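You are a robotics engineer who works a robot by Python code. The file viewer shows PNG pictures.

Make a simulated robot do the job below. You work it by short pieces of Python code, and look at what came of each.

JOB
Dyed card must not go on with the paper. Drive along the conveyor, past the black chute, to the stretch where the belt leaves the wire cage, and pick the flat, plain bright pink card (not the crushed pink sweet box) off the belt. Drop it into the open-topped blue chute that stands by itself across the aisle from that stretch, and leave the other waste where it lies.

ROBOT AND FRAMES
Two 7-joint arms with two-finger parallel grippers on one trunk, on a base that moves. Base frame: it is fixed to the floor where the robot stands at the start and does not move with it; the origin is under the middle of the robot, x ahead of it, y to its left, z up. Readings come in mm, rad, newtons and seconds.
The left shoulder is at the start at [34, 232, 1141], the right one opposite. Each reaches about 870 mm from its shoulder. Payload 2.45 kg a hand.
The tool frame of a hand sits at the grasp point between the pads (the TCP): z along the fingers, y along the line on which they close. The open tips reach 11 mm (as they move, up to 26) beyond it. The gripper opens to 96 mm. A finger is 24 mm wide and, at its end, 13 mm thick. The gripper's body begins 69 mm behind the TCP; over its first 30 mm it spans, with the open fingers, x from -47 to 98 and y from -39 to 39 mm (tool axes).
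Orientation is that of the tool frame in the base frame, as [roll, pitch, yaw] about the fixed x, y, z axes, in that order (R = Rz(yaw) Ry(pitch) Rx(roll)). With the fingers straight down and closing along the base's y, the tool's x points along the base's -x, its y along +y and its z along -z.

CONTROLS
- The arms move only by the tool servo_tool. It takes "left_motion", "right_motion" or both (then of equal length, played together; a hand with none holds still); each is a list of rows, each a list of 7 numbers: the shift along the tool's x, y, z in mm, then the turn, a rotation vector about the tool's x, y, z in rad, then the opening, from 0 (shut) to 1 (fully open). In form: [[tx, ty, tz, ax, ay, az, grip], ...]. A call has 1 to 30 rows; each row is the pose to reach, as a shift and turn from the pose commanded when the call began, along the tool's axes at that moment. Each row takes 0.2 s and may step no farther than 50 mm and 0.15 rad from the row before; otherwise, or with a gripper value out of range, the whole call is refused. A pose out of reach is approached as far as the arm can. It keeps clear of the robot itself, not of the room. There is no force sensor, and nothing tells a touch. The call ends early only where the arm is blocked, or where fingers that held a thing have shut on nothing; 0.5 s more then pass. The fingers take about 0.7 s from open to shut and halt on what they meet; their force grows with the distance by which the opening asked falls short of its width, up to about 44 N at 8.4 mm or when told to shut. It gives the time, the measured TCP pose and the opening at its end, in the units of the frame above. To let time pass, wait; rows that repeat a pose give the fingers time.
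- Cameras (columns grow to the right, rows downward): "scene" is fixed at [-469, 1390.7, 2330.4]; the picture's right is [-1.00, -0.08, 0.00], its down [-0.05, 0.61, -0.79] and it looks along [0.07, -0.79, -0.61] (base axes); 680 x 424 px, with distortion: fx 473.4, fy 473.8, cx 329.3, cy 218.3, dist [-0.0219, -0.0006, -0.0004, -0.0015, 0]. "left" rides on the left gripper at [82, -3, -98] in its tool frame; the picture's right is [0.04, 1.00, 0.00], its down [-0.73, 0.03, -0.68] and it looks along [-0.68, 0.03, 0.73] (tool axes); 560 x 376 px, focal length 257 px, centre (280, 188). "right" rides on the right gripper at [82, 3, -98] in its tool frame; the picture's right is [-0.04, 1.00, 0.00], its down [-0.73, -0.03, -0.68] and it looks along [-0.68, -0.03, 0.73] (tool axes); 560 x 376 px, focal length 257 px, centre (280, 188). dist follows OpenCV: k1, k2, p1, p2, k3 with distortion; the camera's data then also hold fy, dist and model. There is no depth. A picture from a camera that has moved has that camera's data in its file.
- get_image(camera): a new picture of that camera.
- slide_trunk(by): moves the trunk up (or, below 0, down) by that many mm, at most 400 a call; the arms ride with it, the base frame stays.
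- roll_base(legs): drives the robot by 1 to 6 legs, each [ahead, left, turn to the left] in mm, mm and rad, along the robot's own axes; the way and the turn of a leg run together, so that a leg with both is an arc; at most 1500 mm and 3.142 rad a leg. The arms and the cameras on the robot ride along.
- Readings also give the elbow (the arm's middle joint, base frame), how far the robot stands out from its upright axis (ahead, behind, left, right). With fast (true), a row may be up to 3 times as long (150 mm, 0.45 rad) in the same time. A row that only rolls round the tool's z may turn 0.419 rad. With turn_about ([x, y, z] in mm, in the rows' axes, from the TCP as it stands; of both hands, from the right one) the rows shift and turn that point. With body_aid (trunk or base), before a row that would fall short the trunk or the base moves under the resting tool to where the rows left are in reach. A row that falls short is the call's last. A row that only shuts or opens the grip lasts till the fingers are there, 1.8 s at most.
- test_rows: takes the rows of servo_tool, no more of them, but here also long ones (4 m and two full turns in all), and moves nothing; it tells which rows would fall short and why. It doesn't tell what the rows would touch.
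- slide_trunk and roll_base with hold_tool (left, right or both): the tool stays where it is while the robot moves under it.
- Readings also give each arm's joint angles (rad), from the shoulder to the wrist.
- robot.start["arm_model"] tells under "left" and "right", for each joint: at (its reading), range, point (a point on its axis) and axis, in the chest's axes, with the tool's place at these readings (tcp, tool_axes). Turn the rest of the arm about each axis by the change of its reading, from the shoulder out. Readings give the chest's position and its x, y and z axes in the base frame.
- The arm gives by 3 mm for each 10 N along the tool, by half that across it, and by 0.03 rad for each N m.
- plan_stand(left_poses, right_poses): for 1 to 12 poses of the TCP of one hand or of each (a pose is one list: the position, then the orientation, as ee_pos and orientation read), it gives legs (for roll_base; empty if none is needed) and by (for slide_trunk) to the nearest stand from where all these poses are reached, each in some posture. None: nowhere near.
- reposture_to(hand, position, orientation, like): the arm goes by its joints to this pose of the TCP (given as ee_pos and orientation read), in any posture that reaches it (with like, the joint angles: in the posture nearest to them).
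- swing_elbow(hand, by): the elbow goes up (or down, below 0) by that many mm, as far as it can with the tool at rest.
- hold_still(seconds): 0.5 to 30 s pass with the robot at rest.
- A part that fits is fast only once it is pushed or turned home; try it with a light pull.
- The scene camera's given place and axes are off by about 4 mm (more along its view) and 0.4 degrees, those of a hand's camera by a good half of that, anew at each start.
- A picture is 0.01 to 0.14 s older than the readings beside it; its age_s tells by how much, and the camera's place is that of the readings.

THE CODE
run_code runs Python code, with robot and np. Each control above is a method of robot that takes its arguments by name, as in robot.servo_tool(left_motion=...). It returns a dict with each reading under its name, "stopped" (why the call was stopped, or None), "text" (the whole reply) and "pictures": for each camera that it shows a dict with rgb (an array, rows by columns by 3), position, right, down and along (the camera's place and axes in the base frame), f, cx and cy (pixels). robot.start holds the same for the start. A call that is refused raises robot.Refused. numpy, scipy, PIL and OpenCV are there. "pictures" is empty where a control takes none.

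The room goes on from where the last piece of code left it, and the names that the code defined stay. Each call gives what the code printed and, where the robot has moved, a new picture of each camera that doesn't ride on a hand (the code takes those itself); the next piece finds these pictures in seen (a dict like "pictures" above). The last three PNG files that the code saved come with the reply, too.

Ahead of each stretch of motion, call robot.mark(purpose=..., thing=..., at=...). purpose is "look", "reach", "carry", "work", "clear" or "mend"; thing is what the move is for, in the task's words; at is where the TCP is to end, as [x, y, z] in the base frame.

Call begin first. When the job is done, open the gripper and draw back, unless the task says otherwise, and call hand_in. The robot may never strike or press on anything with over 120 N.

Request:
begin()

```text
The code runs in /workdir/runs/start0.
time: 0.0
left_ee_pos: [447.7, -67.5, 1286.6]
left_orientation: [-3.14, -0.002, -3.138]
left_opening: 96.0
left_joint angles: [2.276, -0.063, -1.415, 0.927, 2.056, -2.009, 1.152]
left_elbow: [306.0, 180.3, 1347.5]
right_ee_pos: [210.6, -232.4, 1387.8]
right_orientation: [3.14, -0.001, -3.141]
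right_opening: 96.2
right_joint angles: [0.274, 2.553, 0.723, 1.672, -0.309, 2.011, -2.412]
right_elbow: [-5.2, -407.3, 1433.9]
trunk travel left (down, up): [-309.0, 257.0]
robot x, y, heading: [-3.0, 0.3, -0.0]
stands out: [498.0, 301.0, 289.0, 491.0]
chest position: [18.2, -2.5, 1141.2]
chest axes: [[0.9975, 0.0001, -0.0709], [0.0, 1.0, 0.002], [0.0709, -0.002, 0.9975]]
at 0 s; pictures: scene
```

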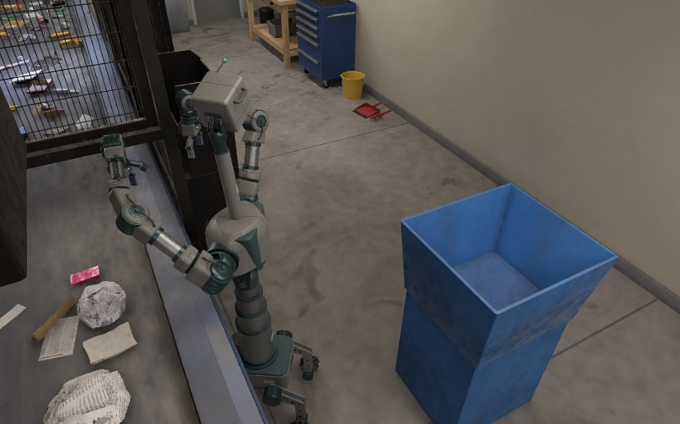

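```python
from PIL import Image
import json
print(robot.start.keys())
print(robot.start['text'])
print(robot.start['arm_model'])
P={}
for c in ['scene','left','right']:
    r=robot.get_image(camera=c)
    p=r['pictures'][c]; P[c]=p
    print(c,{k:v for k,v in p.items() if k!='rgb'})
    im=Image.fromarray(p['rgb']); im=im.resize((im.width*2,im.height*2),Image.LANCZOS); im.save(f'{c}0.png')
```

```text
dict_keys(['stopped', 'text', 'time', 'left_ee_pos', 'left_orientation', 'left_opening', 'left_joint angles', 'left_elbow', 'right_ee_pos', 'right_orientation', 'right_opening', 'right_joint angles', 'right_elbow', 'trunk travel left (down, up)', 'robot x, y, heading', 'stands out', 'chest position', 'chest axes', 'pictures', 'arm_model'])
time: 0.0
left_ee_pos: [447.7, -67.5, 1286.6]
left_orientation: [-3.14, -0.002, -3.138]
left_opening: 96.0
left_joint angles: [2.276, -0.063, -1.415, 0.927, 2.056, -2.009, 1.152]
left_elbow: [306.0, 180.3, 1347.5]
right_ee_pos: [210.6, -232.4, 1387.8]
right_orientation: [3.14, -0.001, -3.141]
right_opening: 96.2
right_joint angles: [0.274, 2.553, 0.723, 1.672, -0.309, 2.011, -2.412]
right_elbow: [-5.2, -407.3, 1433.9]
trunk travel left (down, up): [-309.0, 257.0]
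robot x, y, heading: [-3.0, 0.3, -0.0]
stands out: [498.0, 301.0, 289.0, 491.0]
chest position: [18.2, -2.5, 1141.2]
chest axes: [[0.9975, 0.0001, -0.0709], [0.0, 1.0, 0.002], [0.0709, -0.002, 0.9975]]
{'left': {'at': [2.27591, -0.06318, -1.41599, 0.92607, 2.05513, -2.00922, 1.15139], 'range': [[-1.15192, 2.96706], [-0.40143, 2.56563], [-2.56563, 2.56563], [0.03491, 2.51327], [-2.86234, 2.86234], [-2.00713, 2.00713], [-3.00197, 3.00197]], 'point': [[16.7, 163.7, 0.8], [16.8, 234.7, 0.6], [94.8, 228.3, 67.4], [272.5, 183.4, 225.8], [327.8, 116.3, 286.0], [400.5, -61.5, 383.6], [404.5, -61.7, 328.7]], 'axis': [[-0.0001, -1.0, 0.002], [-0.6503, 0.0016, 0.7597], [-0.7582, 0.062, -0.6491], [0.6351, -0.1555, -0.7566], [-0.3375, 0.8253, -0.4528], [-0.9106, -0.4081, -0.065], [-0.0727, 0.0032, 0.9974]], 'slides': [False, False, False, False, False, False, False], 'tcp': [415.5, -62.2, 177.5], 'tool_axes': [[-0.9974, -0.001, -0.0727], [-0.0008, 1.0, -0.0033], [0.0727, -0.0032, -0.9974]]}, 'right': {'at': [0.27349, 2.55272, 0.72187, 1.67237, -0.30927, 2.01132, -2.41257], 'range': [[-1.15192, 2.96706], [-0.40143, 2.56563], [-2.56563, 2.56563], [0.03491, 2.51327], [-2.86234, 2.86234], [-2.00713, 2.00713], [-3.00197, 3.00197]], 'point': [[16.7, -159.1, 1.4], [16.7, -230.1, 1.5], [-6.7, -287.1, 84.0], [-42.3, -403.4, 293.4], [17.9, -357.3, 367.3], [156.1, -227.2, 469.1], [160.1, -227.3, 414.3]], 'axis': [[-0.0001, -1.0, 0.002], [-0.9621, -0.0004, -0.2728], [-0.2269, -0.5538, 0.8011], [-0.7493, 0.6247, 0.2196], [0.6419, 0.6038, 0.4727], [-0.6643, 0.7458, -0.0506], [0.0728, -0.0028, -0.9973]], 'slides': [False, False, False, False, False, False, False], 'tcp': [171.2, -227.8, 263.1], 'tool_axes': [[-0.9973, 0.0, -0.0728], [0.0002, 1.0, -0.0028], [0.0728, -0.0028, -0.9973]]}}
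scene {'position': array([-469. , 1390.7, 2330.4]), 'right': array([-0.9965, -0.0839,  0.    ]), 'down': array([-0.051 ,  0.6057, -0.794 ]), 'along': array([ 0.0666, -0.7912, -0.6079]), 'f': 473.4, 'cx': 329.3, 'cy': 218.3, 'fy': 473.8, 'dist': array([-0.0219, -0.0006, -0.0004, -0.0015,  0.    ]), 'model': 'radial', 'age_s': 0.097}
left {'position': array([ 366.5,  -71.2, 1383.8]), 'right': array([-0.0411,  0.9992,  0.0024]), 'down': array([0.7333, 0.0285, 0.6794]), 'along': array([ 0.6787,  0.0296, -0.7338]), 'f': 257.0, 'cx': 280.0, 'cy': 188.0, 'age_s': 0.05}
right {'position': array([ 130.3, -228.5, 1486.6]), 'right': array([0.0404, 0.9992, 0.0019]), 'down': array([ 0.7345, -0.031 ,  0.6779]), 'along': array([ 0.6774, -0.026 , -0.7352]), 'f': 257.0, 'cx': 280.0, 'cy': 188.0, 'age_s': 0.032}
at 0 s; pictures: scene0.png, left0.png, right0.png
```

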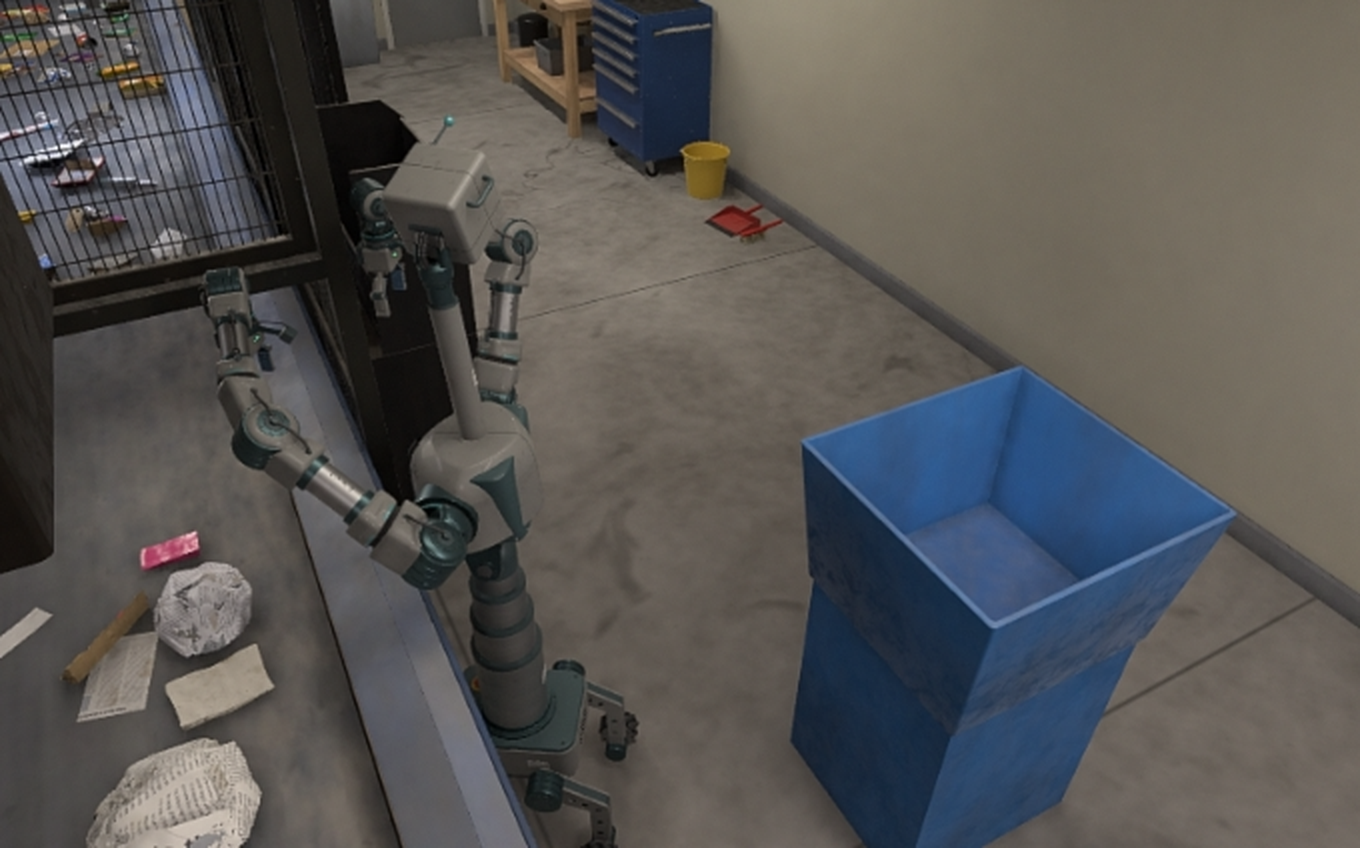

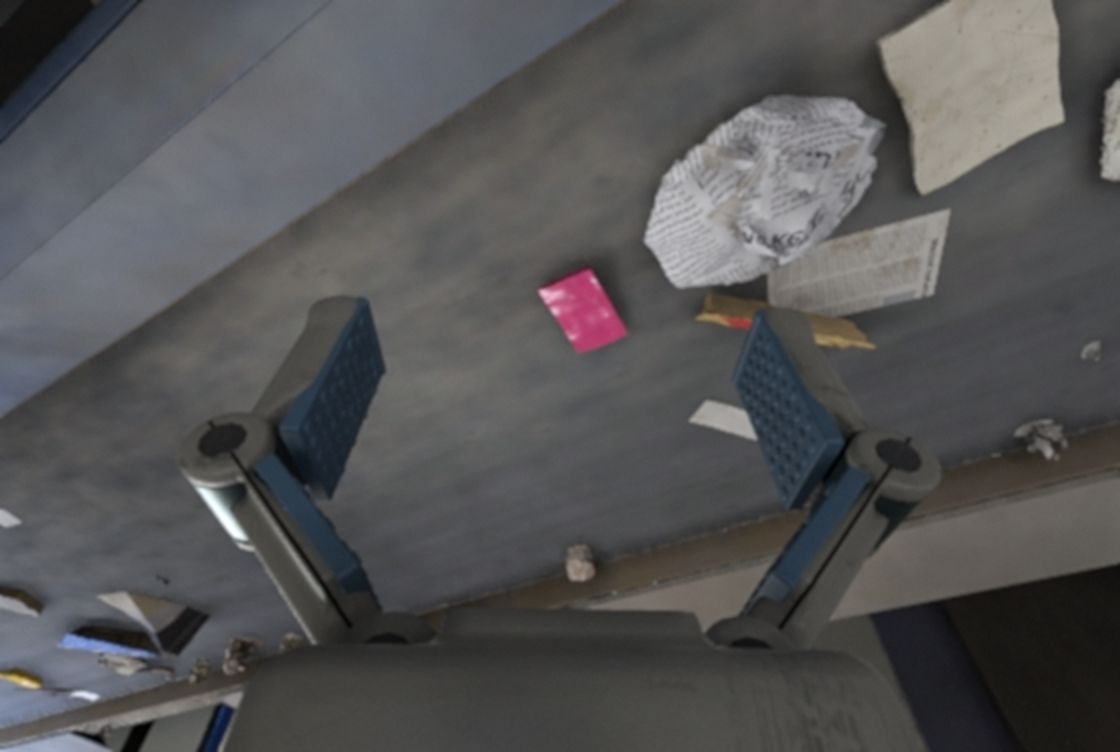

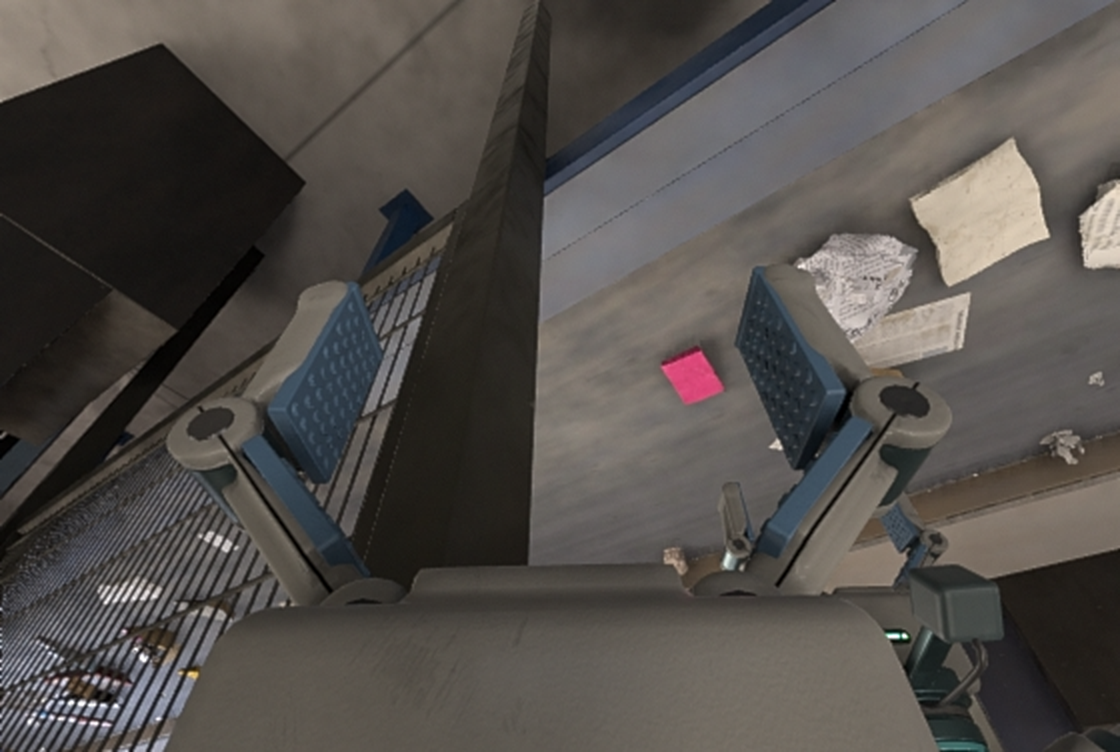

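```python
import cv2
def crop(p,x0,y0,x1,y1,s,name):
    im=Image.fromarray(p['rgb'][y0:y1,x0:x1]); im=im.resize((im.width*s,im.height*s),Image.BICUBIC); im.save(name)
crop(P['scene'],50,250,130,300,12,'a.png')
crop(P['left'],255,120,335,190,12,'b.png')
crop(P['right'],315,160,375,215,14,'c.png')
def ray(p,u,v):
    fy=p.get('fy',p['f'])
    if 'dist' in p:
        K=np.array([[p['f'],0,p['cx']],[0,fy,p['cy']],[0,0,1]])
        x,y=cv2.undistortPoints(np.array([[[u,v]]],float),K,np.array(p['dist']))[0,0]
    else:
        x=(u-p['cx'])/p['f'];y=(v-p['cy'])/fy
    d=np.array(p['along'])+x*np.array(p['right'])+y*np.array(p['down'])
    return np.array(p['position'],float),d/np.linalg.norm(d)
def onz(p,u,v,z):
    o,d=ray(p,u,v); return o+d*(z-o[2])/d[2]
def tri(obs):
    A=np.zeros((3,3));b=np.zeros(3);R=[]
    for p,u,v in obs:
        o,d=ray(p,u,v);M=np.eye(3)-np.outer(d,d);A+=M;b+=M@o;R.append((o,M))
    x=np.linalg.solve(A,b)
    return x,[round(float(np.linalg.norm(M@(x-o))),1) for o,M in R]
def proj(p,X):
    X=np.array(X,float)-p['position']
    z=X@p['along'];x=X@p['right']/z;y=X@p['down']/z
    if 'dist' in p:
        k1,k2,p1,p2,k3=p['dist'];r2=x*x+y*y;k=1+k1*r2+k2*r2*r2
        x,y=x*k+2*p1*x*y+p2*(r2+2*x*x),y*k+p1*(r2+2*y*y)+2*p2*x*y
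    return np.array([p['cx']+p['f']*x,p['cy']+p.get('fy',p['f'])*y])
np.set_printoptions(suppress=True,precision=3)
print(tri([(P['scene'],85,275),(P['left'],291.5,155),(P['right'],346,188)]))
```

```text
(array([740.324, -26.394, 848.566]), [4.6, 5.1, 9.3])
at 0 s; pictures: a.png, b.png, c.png
```

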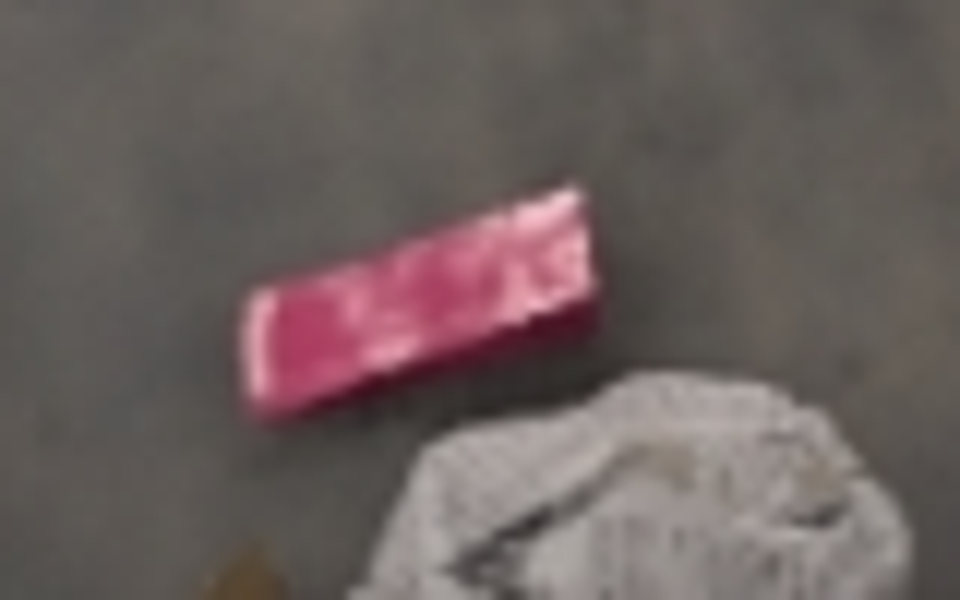

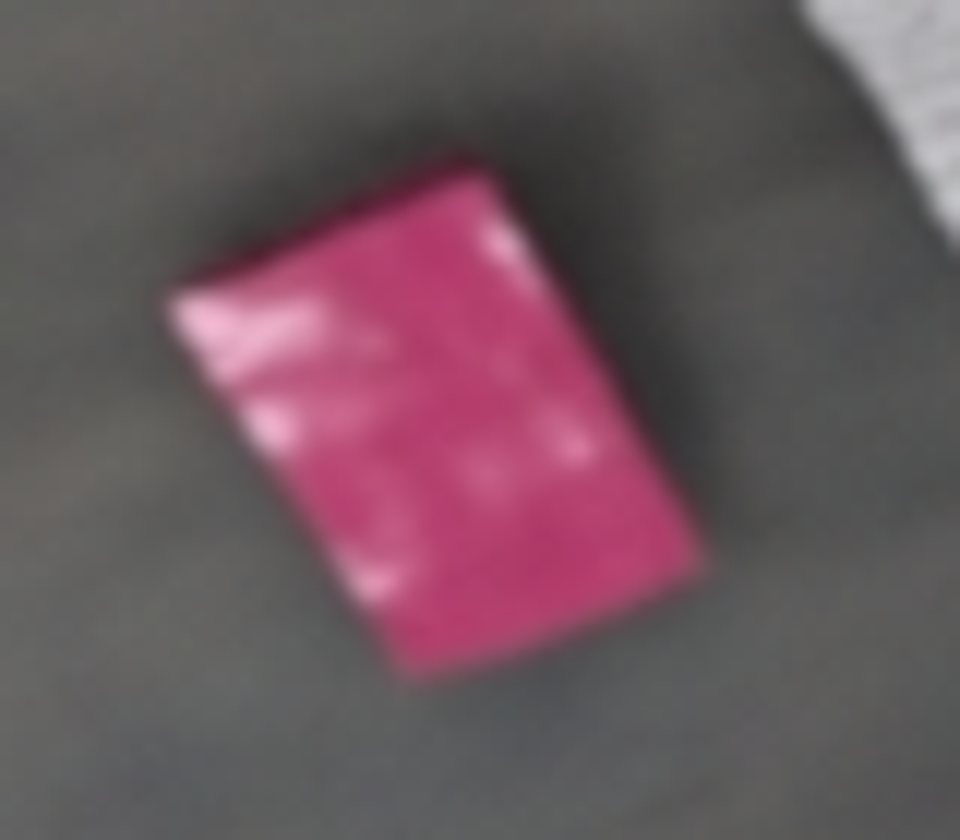

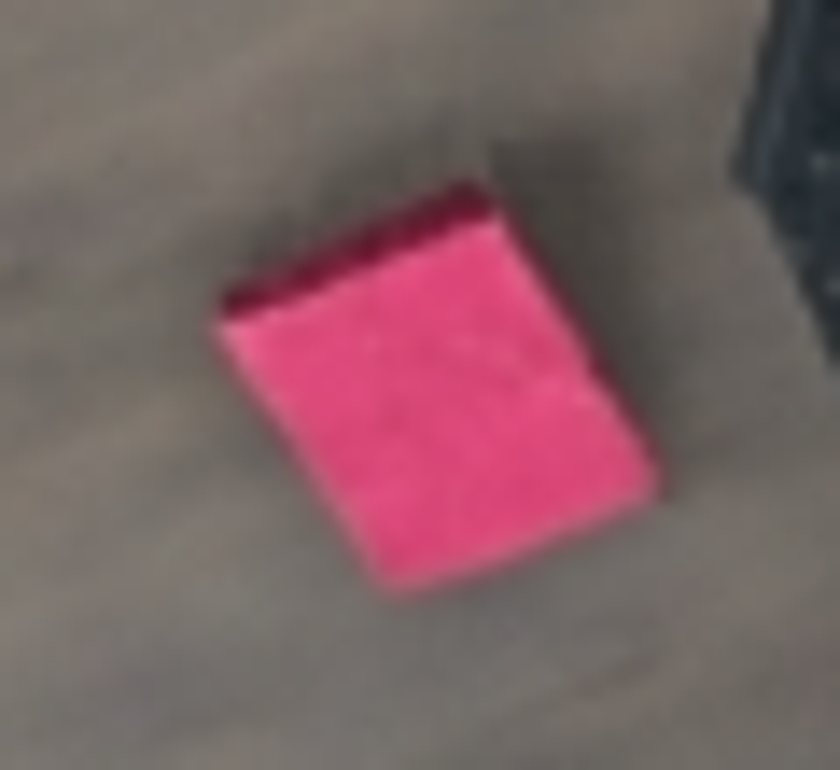

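```python
def c2(o,s,X,Y): return (o[0]+(X+.5)/s-.5,o[1]+(Y+.5)/s-.5)
L=[(165,300),(485,168),(712,565),(412,688)];Rr=[(213,328),(497,212),(668,487),(392,600)];S=[(580,180),(598,295),(255,412),(243,290)]
C=[]
for l,r,s in zip(L,Rr,S):
    ol=(P['left'],*c2((255,120),12,*l));orr=(P['right'],*c2((315,160),14,*r));os_=(P['scene'],*c2((50,250),12,*s))
    print(tri([ol,orr,os_]),tri([ol,os_]),tri([ol,orr]))
    C.append(tri([ol,os_])[0])
C=np.array(C);print([np.linalg.norm(C[i]-C[(i+1)%4]) for i in range(4)])
# chute
S0=P['scene']
print('floor corners',[onz(S0,u/2,v/2,0) for u,v in [(792,740),(1062,800)]])
for z in [800,900,950,1000,1050,1100]:
    Q=np.array([onz(S0,u/2,v/2,z) for u,v in [(803,441),(1022,366),(1235,514),(993,628)]])
    print(z,Q[:,:2].round().tolist(),[round(np.linalg.norm(Q[i]-Q[(i+1)%4])) for i in range(4)],Q.mean(0))
```

```text
(array([705.416, -85.715, 859.104]), [4.6, 9.3, 5.2]) (array([706.036, -83.84 , 866.144]), [0.1, 0.1]) (array([729.59 , -81.984, 823.564]), [4.6, 4.6])
(array([669.651, -24.865, 861.913]), [6.0, 8.9, 3.6]) (array([670.794, -23.488, 868.134]), [1.6, 1.6]) (array([698.86 , -15.716, 818.05 ]), [4.2, 4.2])
(array([773.148,  34.255, 850.216]), [5.6, 10.6, 5.3]) (array([775.021,  34.879, 856.309]), [0.3, 0.3]) (array([815.872,  49.989, 797.423]), [5.5, 5.5])
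(array([813.015, -28.644, 847.601]), [5.6, 10.2, 5.0]) (array([814.135, -27.583, 854.09 ]), [0.3, 0.3]) (array([849.374, -20.393, 805.405]), [6.0, 6.0])
[np.float64(69.91708009851845), np.float64(120.04047019481612), np.float64(73.73209519554163), np.float64(122.45601412521198)]
floor corners [array([-714.326, -252.294,    0.   ]), array([-1441.835,  -118.745,     0.   ])]
800 [[-684.0, -614.0], [-1345.0, -1033.0], [-1722.0, -411.0], [-1061.0, 2.0]] [783, 728, 778, 722] [-1202.929  -514.083   800.   ]
900 [[-670.0, -483.0], [-1288.0, -875.0], [-1640.0, -293.0], [-1023.0, 93.0]] [732, 680, 728, 675] [-1154.973  -389.62    900.   ]
950 [[-663.0, -418.0], [-1259.0, -796.0], [-1599.0, -234.0], [-1003.0, 138.0]] [706, 656, 702, 652] [-1130.994  -327.388   950.   ]
1000 [[-656.0, -352.0], [-1231.0, -717.0], [-1558.0, -175.0], [-984.0, 183.0]] [681, 633, 677, 628] [-1107.016  -265.157  1000.   ]
1050 [[-649.0, -287.0], [-1202.0, -637.0], [-1517.0, -116.0], [-965.0, 229.0]] [655, 609, 651, 604] [-1083.038  -202.925  1050.   ]
1100 [[-642.0, -221.0], [-1173.0, -558.0], [-1476.0, -57.0], [-945.0, 274.0]] [630, 585, 626, 581] [-1059.059  -140.694  1100.   ]
at 0 s; pictures: none, as the robot has not moved
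```

```python
crop(P['scene'],0,230,200,424,6,'a.png')
crop(P['left'],300,0,560,260,4,'b.png')
crop(P['scene'],90,0,350,424,3,'c.png')
```

```text
at 0 s; pictures: a.png, b.png, c.png
```

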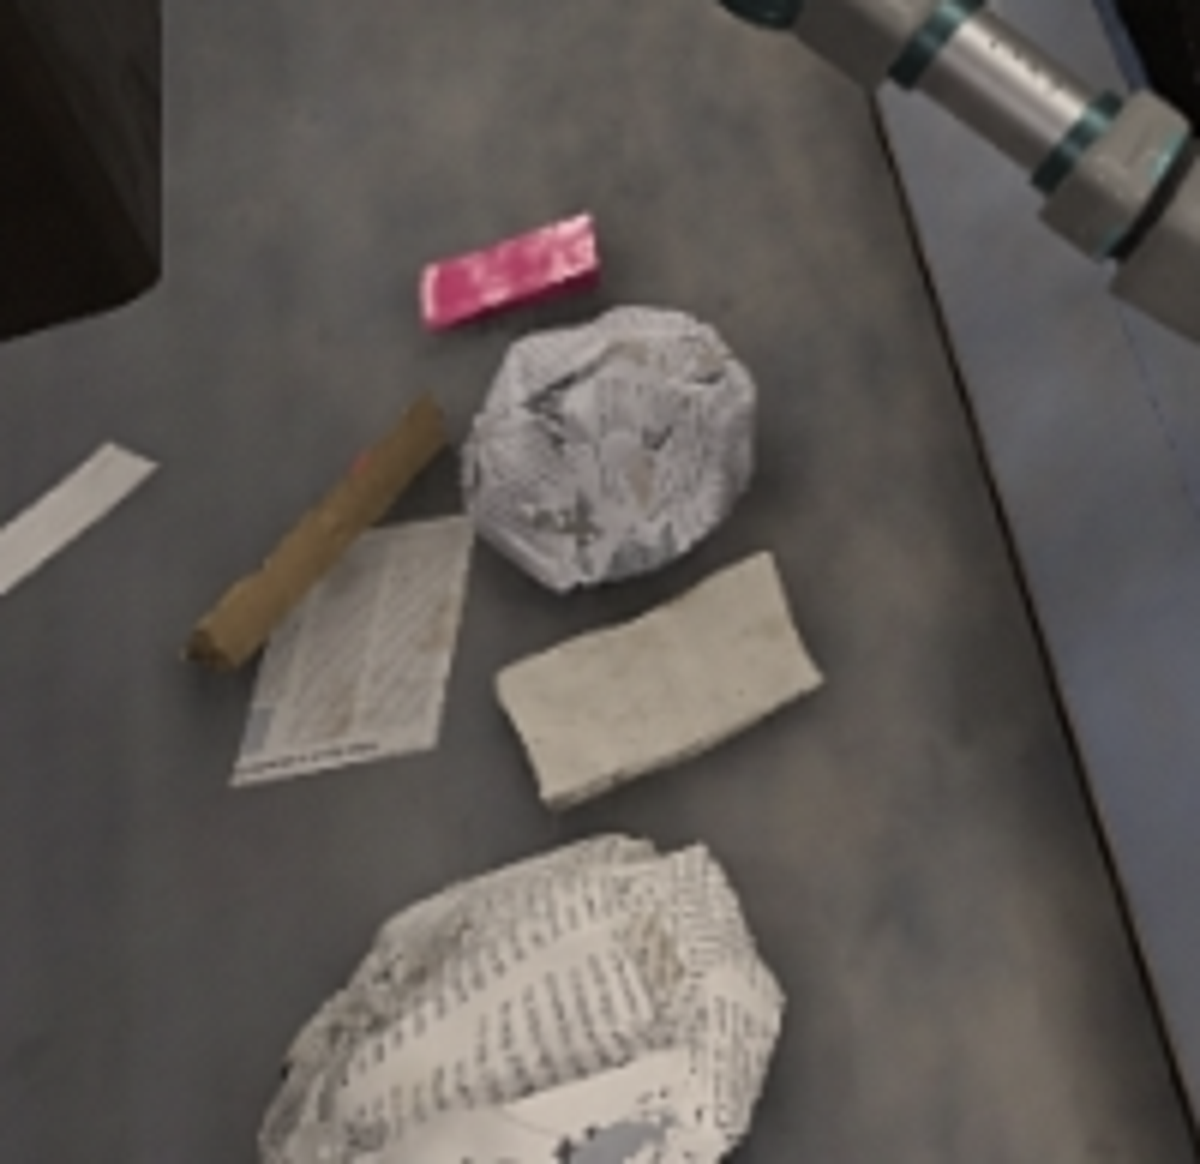

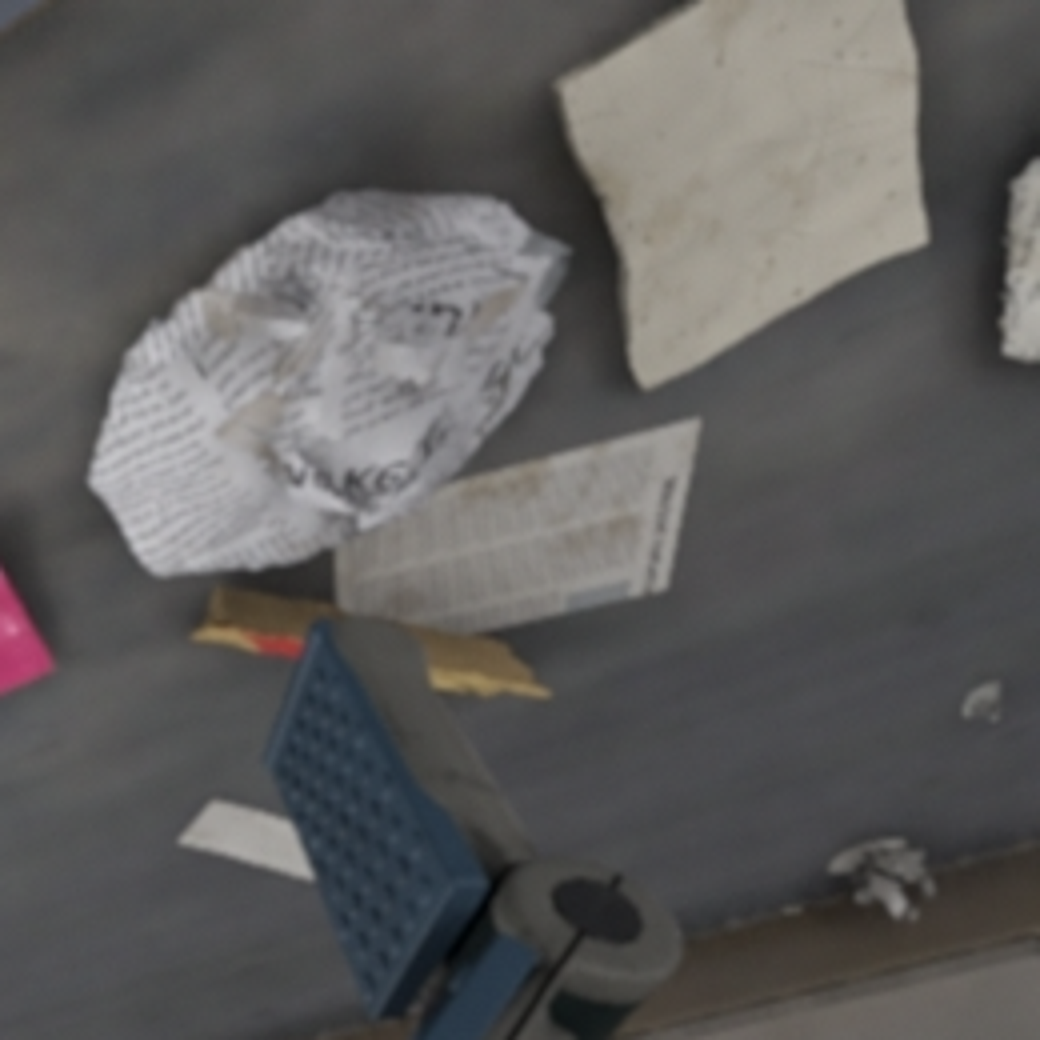

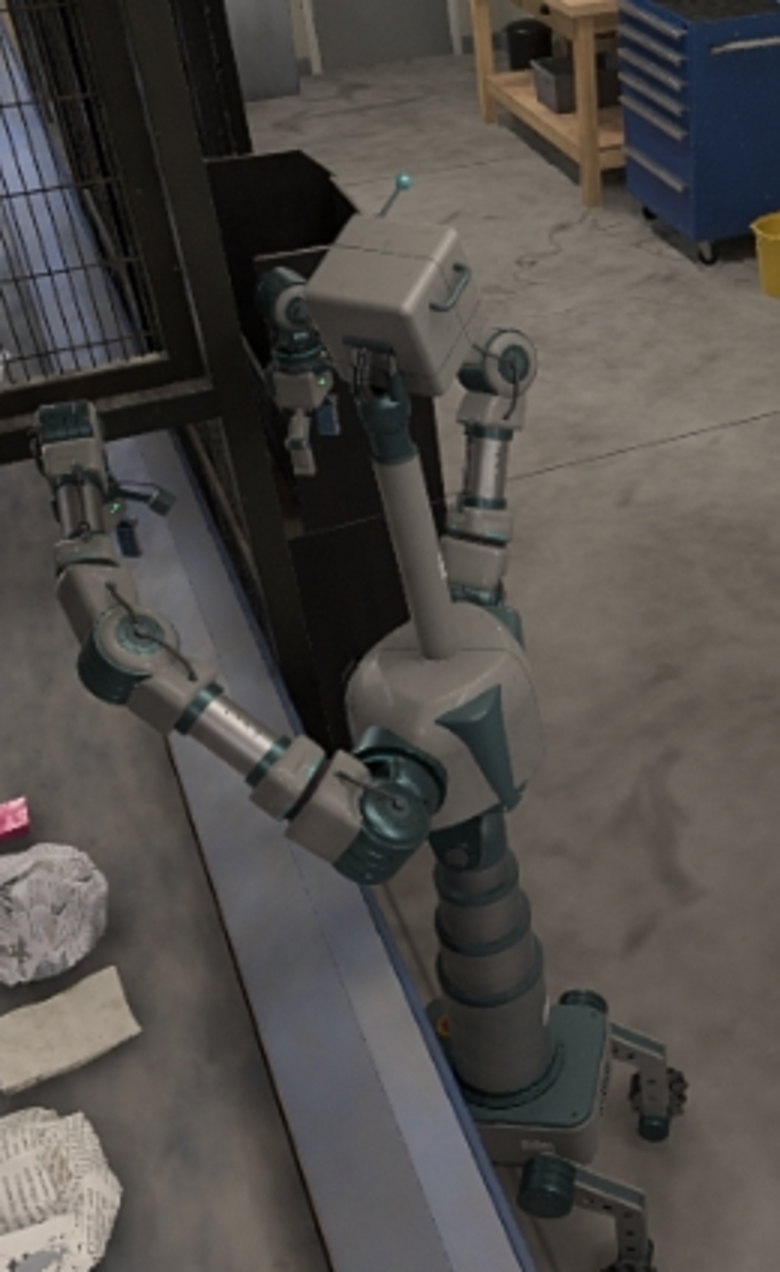

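```python
sa=lambda X,Y:(P['scene'],*c2((0,230),6,X,Y))
lb=lambda X,Y:(P['left'],*c2((300,0),4,X,Y))
sc=lambda X,Y:(P['scene'],*c2((90,0),3,X,Y))
f2=lambda c,X,Y:(P[c],*c2((0,0),2,X,Y))
for nm,s,l,r in [('news1',(436,748),(701,419),(970,293)),('news2',(231,786),(667,590),(964,348)),('strip1',(159,465),(212,800),None),('strip2',(108,443),(178,842),None),('cream1',(768,550),(556,85),(910,200)),('cream2',(497,675),(645,390),(948,286)),('cream3',(545,803),(929,242),(1049,236))]:
    print(nm,tri([sa(*s),lb(*l)]), tri([sa(*s),f2('right',*r)]) if r else '')
print('ball',tri([sa(610,450),lb(330,380)]))
def plane(a,b):
    o,d1=ray(*a);_,d2=ray(*b);n=np.cross(d1,d2);n/=np.linalg.norm(n);return n,n@o
def online(pl,obs):
    o,d=ray(*obs);return o+d*(pl[1]-pl[0]@o)/(pl[0]@d)
# outer edge of conveyor
pl=plane(sc(300,720),sc(535,1268))
print('outer',online(pl,f2('right',548,160)),online(pl,f2('right',775,0)),online(pl,f2('left',0,108)),online(pl,f2('left',113,0)))
pl=plane(sc(168,740),sc(335,1268))
print('inner',online(pl,f2('right',540,322)),online(pl,f2('right',1118,15)),online(pl,f2('left',0,415)),online(pl,f2('left',622,0)))
# post
pl=plane(sc(178,0),sc(320,740))
print('post',online(pl,f2('right',548,10)),online(pl,f2('right',530,560)),online(pl,f2('right',530,0)),online(pl,f2('right',350,560)),online(pl,f2('right',365,560)))
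# cage lower beam
for z in [1000,1100,1200]:
    print(z,onz(*sc(0,463),z),onz(*sc(210,420),z))
print('black floor',onz(*f2('right',162,43),0),onz(*f2('right',305,183),0))
for z in [1000,1060,1120]: print('black top',onz(*sc(300,152),z),onz(*sc(260,258),z))
for z in [500,550,600,650,700]: print('chute floor',onz(*f2('scene',989,502),z))
```

```text
news1 (array([597.805, 373.341, 837.1  ]), [3.1, 3.1]) (array([591.653, 373.173, 833.849]), [3.9, 3.9])
news2 (array([709.275, 413.764, 838.947]), [2.1, 2.1]) (array([701.185, 415.451, 836.605]), [5.8, 5.8])
strip1 (array([904.204, 169.524, 843.72 ]), [0.5, 0.5]) 
strip2 (array([951.521, 153.855, 844.039]), [0.2, 0.2]) 
cream1 (array([444.27 , 211.872, 852.402]), [2.2, 2.2]) (array([435.696, 211.605, 849.882]), [6.6, 6.6])
cream2 (array([578.029, 324.356, 849.6  ]), [2.8, 2.8]) (array([570.887, 324.272, 846.012]), [5.1, 5.1])
cream3 (array([498.121, 418.423, 854.894]), [3.7, 3.7]) (array([490.872, 417.896, 851.862]), [4.1, 4.1])
ball (array([576.394, 148.605, 867.712]), [1.3, 1.3])
outer [ 330.394 -248.803  930.116] [201.175 -40.845 928.219] [ 531.315 -591.542  855.501] [ 447.89  -466.429  817.694]
inner [ 569.829 -274.492  893.253] [225.873 275.69  921.534] [ 874.021 -760.892  936.857] [414.588 -26.057 950.535]
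post [ 332.662 -265.867 -128.41 ] [ 285.846 -244.492 1404.729] [ 384.042 -344.423 -795.174] [ 320.308 -320.362 1384.921] [ 316.816 -312.674 1386.928]
1000 [1074.563 -821.737 1000.   ] [  740.737 -1018.598  1000.   ]
1100 [ 958.541 -655.438 1100.   ] [ 649.807 -837.503 1100.   ]
1200 [ 842.518 -489.14  1200.   ] [ 558.877 -656.407 1200.   ]
black floor [  344.487 -1214.782     0.   ] [ 701.352 -994.805    0.   ]
black top [ 1081.721 -2622.441  1000.   ] [  925.299 -1836.459  1000.   ]
black top [ 1011.785 -2441.451  1060.   ] [  862.417 -1690.916  1060.   ]
black top [  941.848 -2260.462  1120.   ] [  799.535 -1545.374  1120.   ]
chute floor [-1258.248  -761.154   500.   ]
chute floor [-1236.689  -702.373   550.   ]
chute floor [-1215.13   -643.592   600.   ]
chute floor [-1193.57   -584.811   650.   ]
chute floor [-1172.011  -526.03    700.   ]
at 0 s; pictures: none, as the robot has not moved
```

```python
from scipy.spatial.transform import Rotation as Rot, Slerp
def Rm(o): return Rot.from_euler('xyz',o).as_matrix()
def down(yaw,tilt=0):
    # fingers down, leaning 'tilt' forward along heading yaw
    return Rot.from_euler('z',yaw).as_matrix()@Rot.from_euler('y',-tilt).as_matrix()@np.diag([-1.,1,-1])
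def eul(R): return Rot.from_matrix(R).as_euler('xyz').tolist()
def row(p0,R0,p,R,g): return [*(R0.T@(np.array(p)-p0)),*Rot.from_matrix(R0.T@R).as_rotvec(),g]
st=robot.start
p0=np.array(st['left_ee_pos']);R0=Rm(st['left_orientation'])
for tilt in [0,0.3,0.55]:
    R=down(0.5,tilt)
    print(tilt,R[:,2])
    print(robot.test_rows(left_motion=[row(p0,R0,[600,0,1050],R,1),row(p0,R0,[735,-28,930],R,1),row(p0,R0,[735,-28,862],R,1)])['text'])
    print(robot.plan_stand(left_poses=[[735,-28,862,*eul(R)],[735,-28,960,*eul(R)]])['text'])
print('wheels',onz(*sc(660,1100),50),onz(*sc(625,1265),50),'hips',onz(*sc(545,1185),180),onz(*sc(583,1003),180))
for X,Y in [(178,0),(235,320),(290,560),(320,740),(128,0),(212,385),(245,540),(300,715)]:
    o,d=ray(*sc(X,Y));print('scene az',X,Y,np.degrees(np.arctan2(d[1],d[0])),o+d*(-290-o[1])/d[1])
for X,Y in [(548,30),(540,300),(529,560),(500,100),(460,210),(365,540)]:
    o,d=ray(*f2('right',X,Y));print('right az',X,Y,np.degrees(np.arctan2(d[1],d[0])),o+d*(340-o[0])/d[0])
def gam(p,x0,y0,x1,y1,s,name,g=0.55):
    a=(255*(p['rgb'][y0:y1,x0:x1]/255.)**g).astype(np.uint8)
    im=Image.fromarray(a); im=im.resize((im.width*s,im.height*s),Image.BICUBIC); im.save(name)
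gam(P['scene'],0,0,270,280,4,'a.png');gam(P['scene'],200,290,350,424,7,'b.png');gam(P['right'],0,0,560,376,2,'c.png')
```

```text
0 [ 0.  0. -1.]
left hand would fall short: row 2, 3 (row 2: the arm is stretched; short by 116.0 mm and 0.0 rad; no clear posture reaches the last pose from here; it does with the base 100.0 mm ahead and 0.0 to the left and the trunk moved by -300.0; with body_aid the robot looks for a place from which the rows are in reach)
legs: [[75.0, -75.0, 0.0], [0.0, 0.0, -0.524]]
by: 0.0
0.3 [ 0.259  0.142 -0.955]
left hand would fall short: row 2, 3 (row 2: the arm is stretched; short by 62.0 mm and 0.0 rad; the last pose is in reach with the trunk moved by -250.0 mm; with body_aid the robot looks for a place from which the rows are in reach)
legs: [[75.0, -150.0, 0.0], [0.0, 0.0, -0.262]]
by: 0.0
0.55 [ 0.459  0.251 -0.853]
left hand would fall short: row 2, 3 (row 2: joint 2 at its end (1 is at the shoulder); short by 23.0 mm and 0.0 rad; the last pose is in reach with the trunk moved by -100.0 mm; with body_aid the robot looks for a place from which the rows are in reach)
legs: [[75.0, -75.0, 0.0], [0.0, 0.0, -0.262]]
by: 0.0
wheels [-224.341 -201.342   50.   ] [-203.583  130.239   50.   ] hips [-65.44   72.027 180.   ] [ -68.15  -311.819  180.   ]
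scene az 178 0 -65.60759376524919 [ 293.131 -290.    1943.902]
scene az 235 320 -65.18998913266677 [ 307.949 -290.    1551.599]
scene az 290 560 -65.29234767230011 [ 304.308 -290.    1175.609]
scene az 320 740 -64.84444753519828 [ 320.285 -290.     826.043]
scene az 128 0 -63.94475448835013 [ 352.739 -290.    1943.15 ]
scene az 212 385 -63.740054394389595 [ 360.192 -290.    1455.885]
scene az 245 540 -63.5870526728239 [ 365.78 -290.   1207.13]
scene az 300 715 -64.18246299463033 [ 344.117 -290.     876.964]
right az 548 30 -9.212911501619974 [ 340.    -262.512  107.4  ]
right az 540 300 -6.169918030137083 [ 340.    -251.169 1177.061]
right az 529 560 -5.988171124658001 [ 340.    -250.497 1376.216]
right az 500 100 -24.578001846756127 [ 340.    -324.411  655.376]
right az 460 210 -26.089401037388424 [ 340.    -331.183 1022.49 ]
right az 365 540 -24.907843365841032 [ 340.    -325.874 1364.788]
at 0 s; pictures: scene, a.png, b.png, c.png
```

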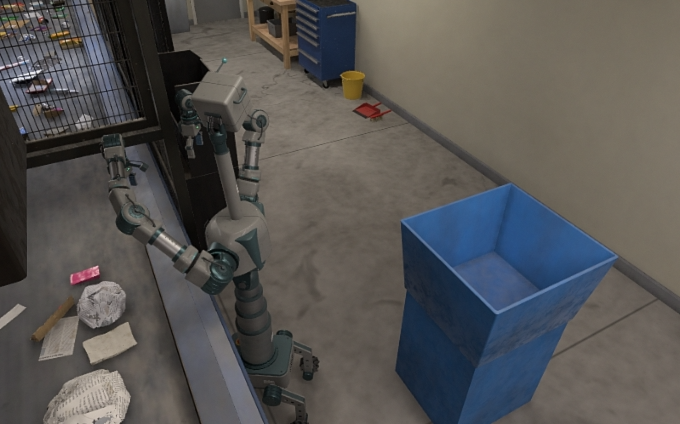

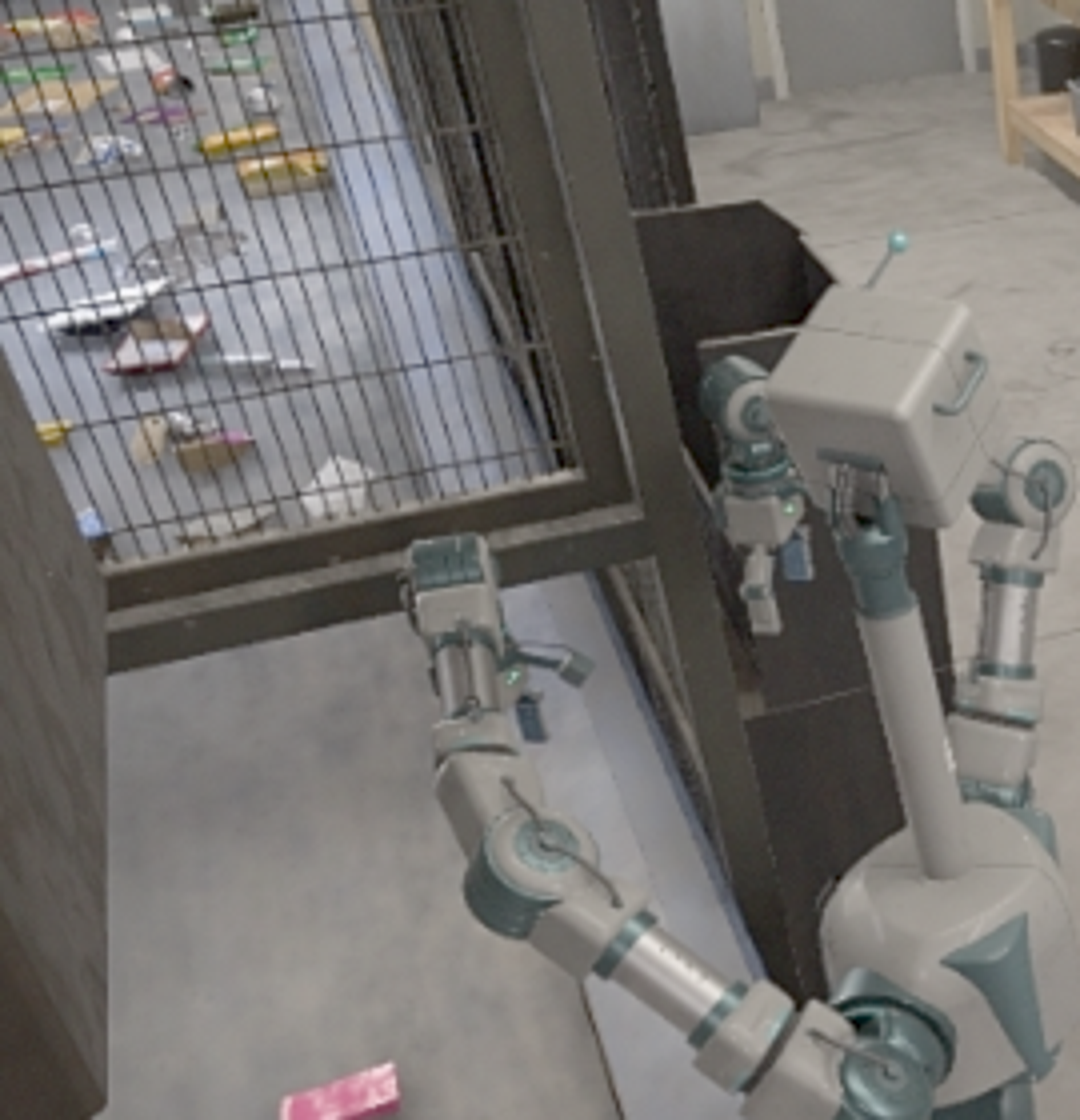

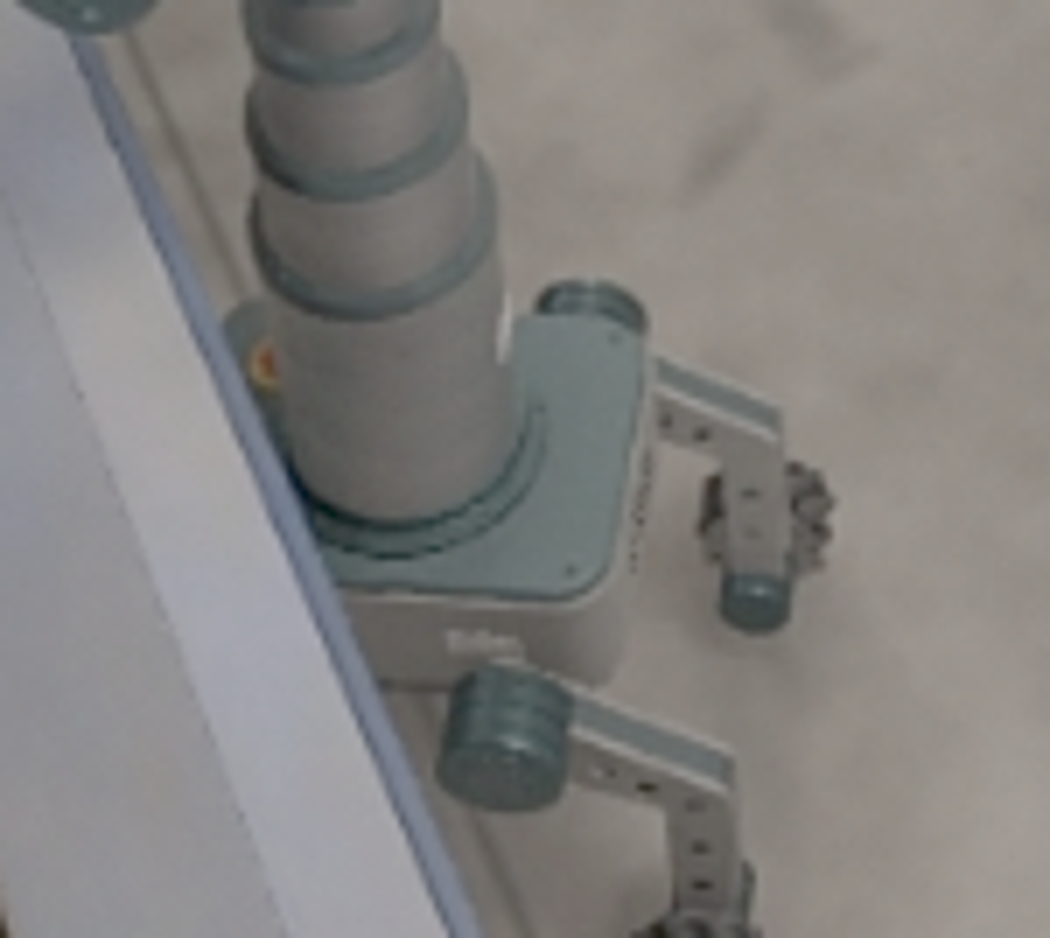

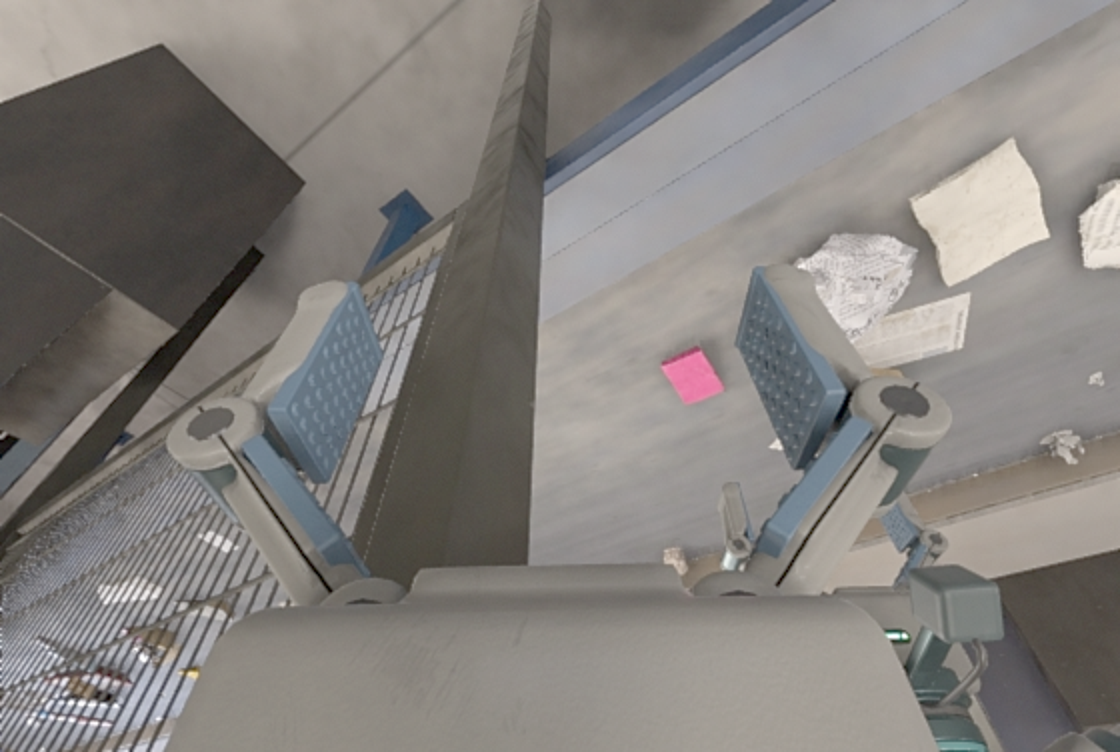

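```python
gam(P['right'],220,0,400,100,6,'a.png')
gam(P['scene'],285,335,330,390,18,'b.png')
# overlay known robot points on the scene picture
s=4
im=cv2.resize((255*(P['scene']['rgb'][50:330,80:300]/255.)**.6).astype(np.uint8),None,fx=s,fy=s,interpolation=cv2.INTER_CUBIC)
Ch=np.array(st['chest axes']).T;cp=np.array(st['chest position'])
for h in ['left','right']:
    m=st['arm_model'][h]
    pts=[cp+Ch@np.array(q) for q in m['point']]
    p=np.array(st[h+'_ee_pos']);R=Rm(st[h+'_orientation'])
    pts+=[p+R@[0,48,11],p+R@[0,-48,11],P[h]['position']]
    for q in pts:
        u=(proj(P['scene'],q)-[80,50]+.5)*s-.5
        cv2.circle(im,tuple(int(round(a)) for a in u),3,(255,0,0),-1)
Image.fromarray(im).save('c.png')
for u,v in [(262,0),(267,0),(275,5),(300,0),(340,0)]: print(u,v,onz(P['right'],u,v,0),onz(P['right'],u,v,55))
print('leg',onz(P['right'],203,103,0))
```

```text
262 0 [ 296.042 -317.01     0.   ] [ 289.91  -313.736   55.   ]
267 0 [ 296.996 -293.541    0.   ] [ 290.829 -291.134   55.   ]
275 5 [ 317.787 -257.02     0.   ] [ 310.85  -255.965   55.   ]
300 0 [ 303.294 -138.605    0.   ] [ 296.894 -141.931   55.   ]
340 0 [310.932  49.278   0.   ] [304.249  39.001  55.   ]
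leg [ 784.369 -716.485    0.   ]
at 0 s; pictures: a.png, b.png, c.png
```

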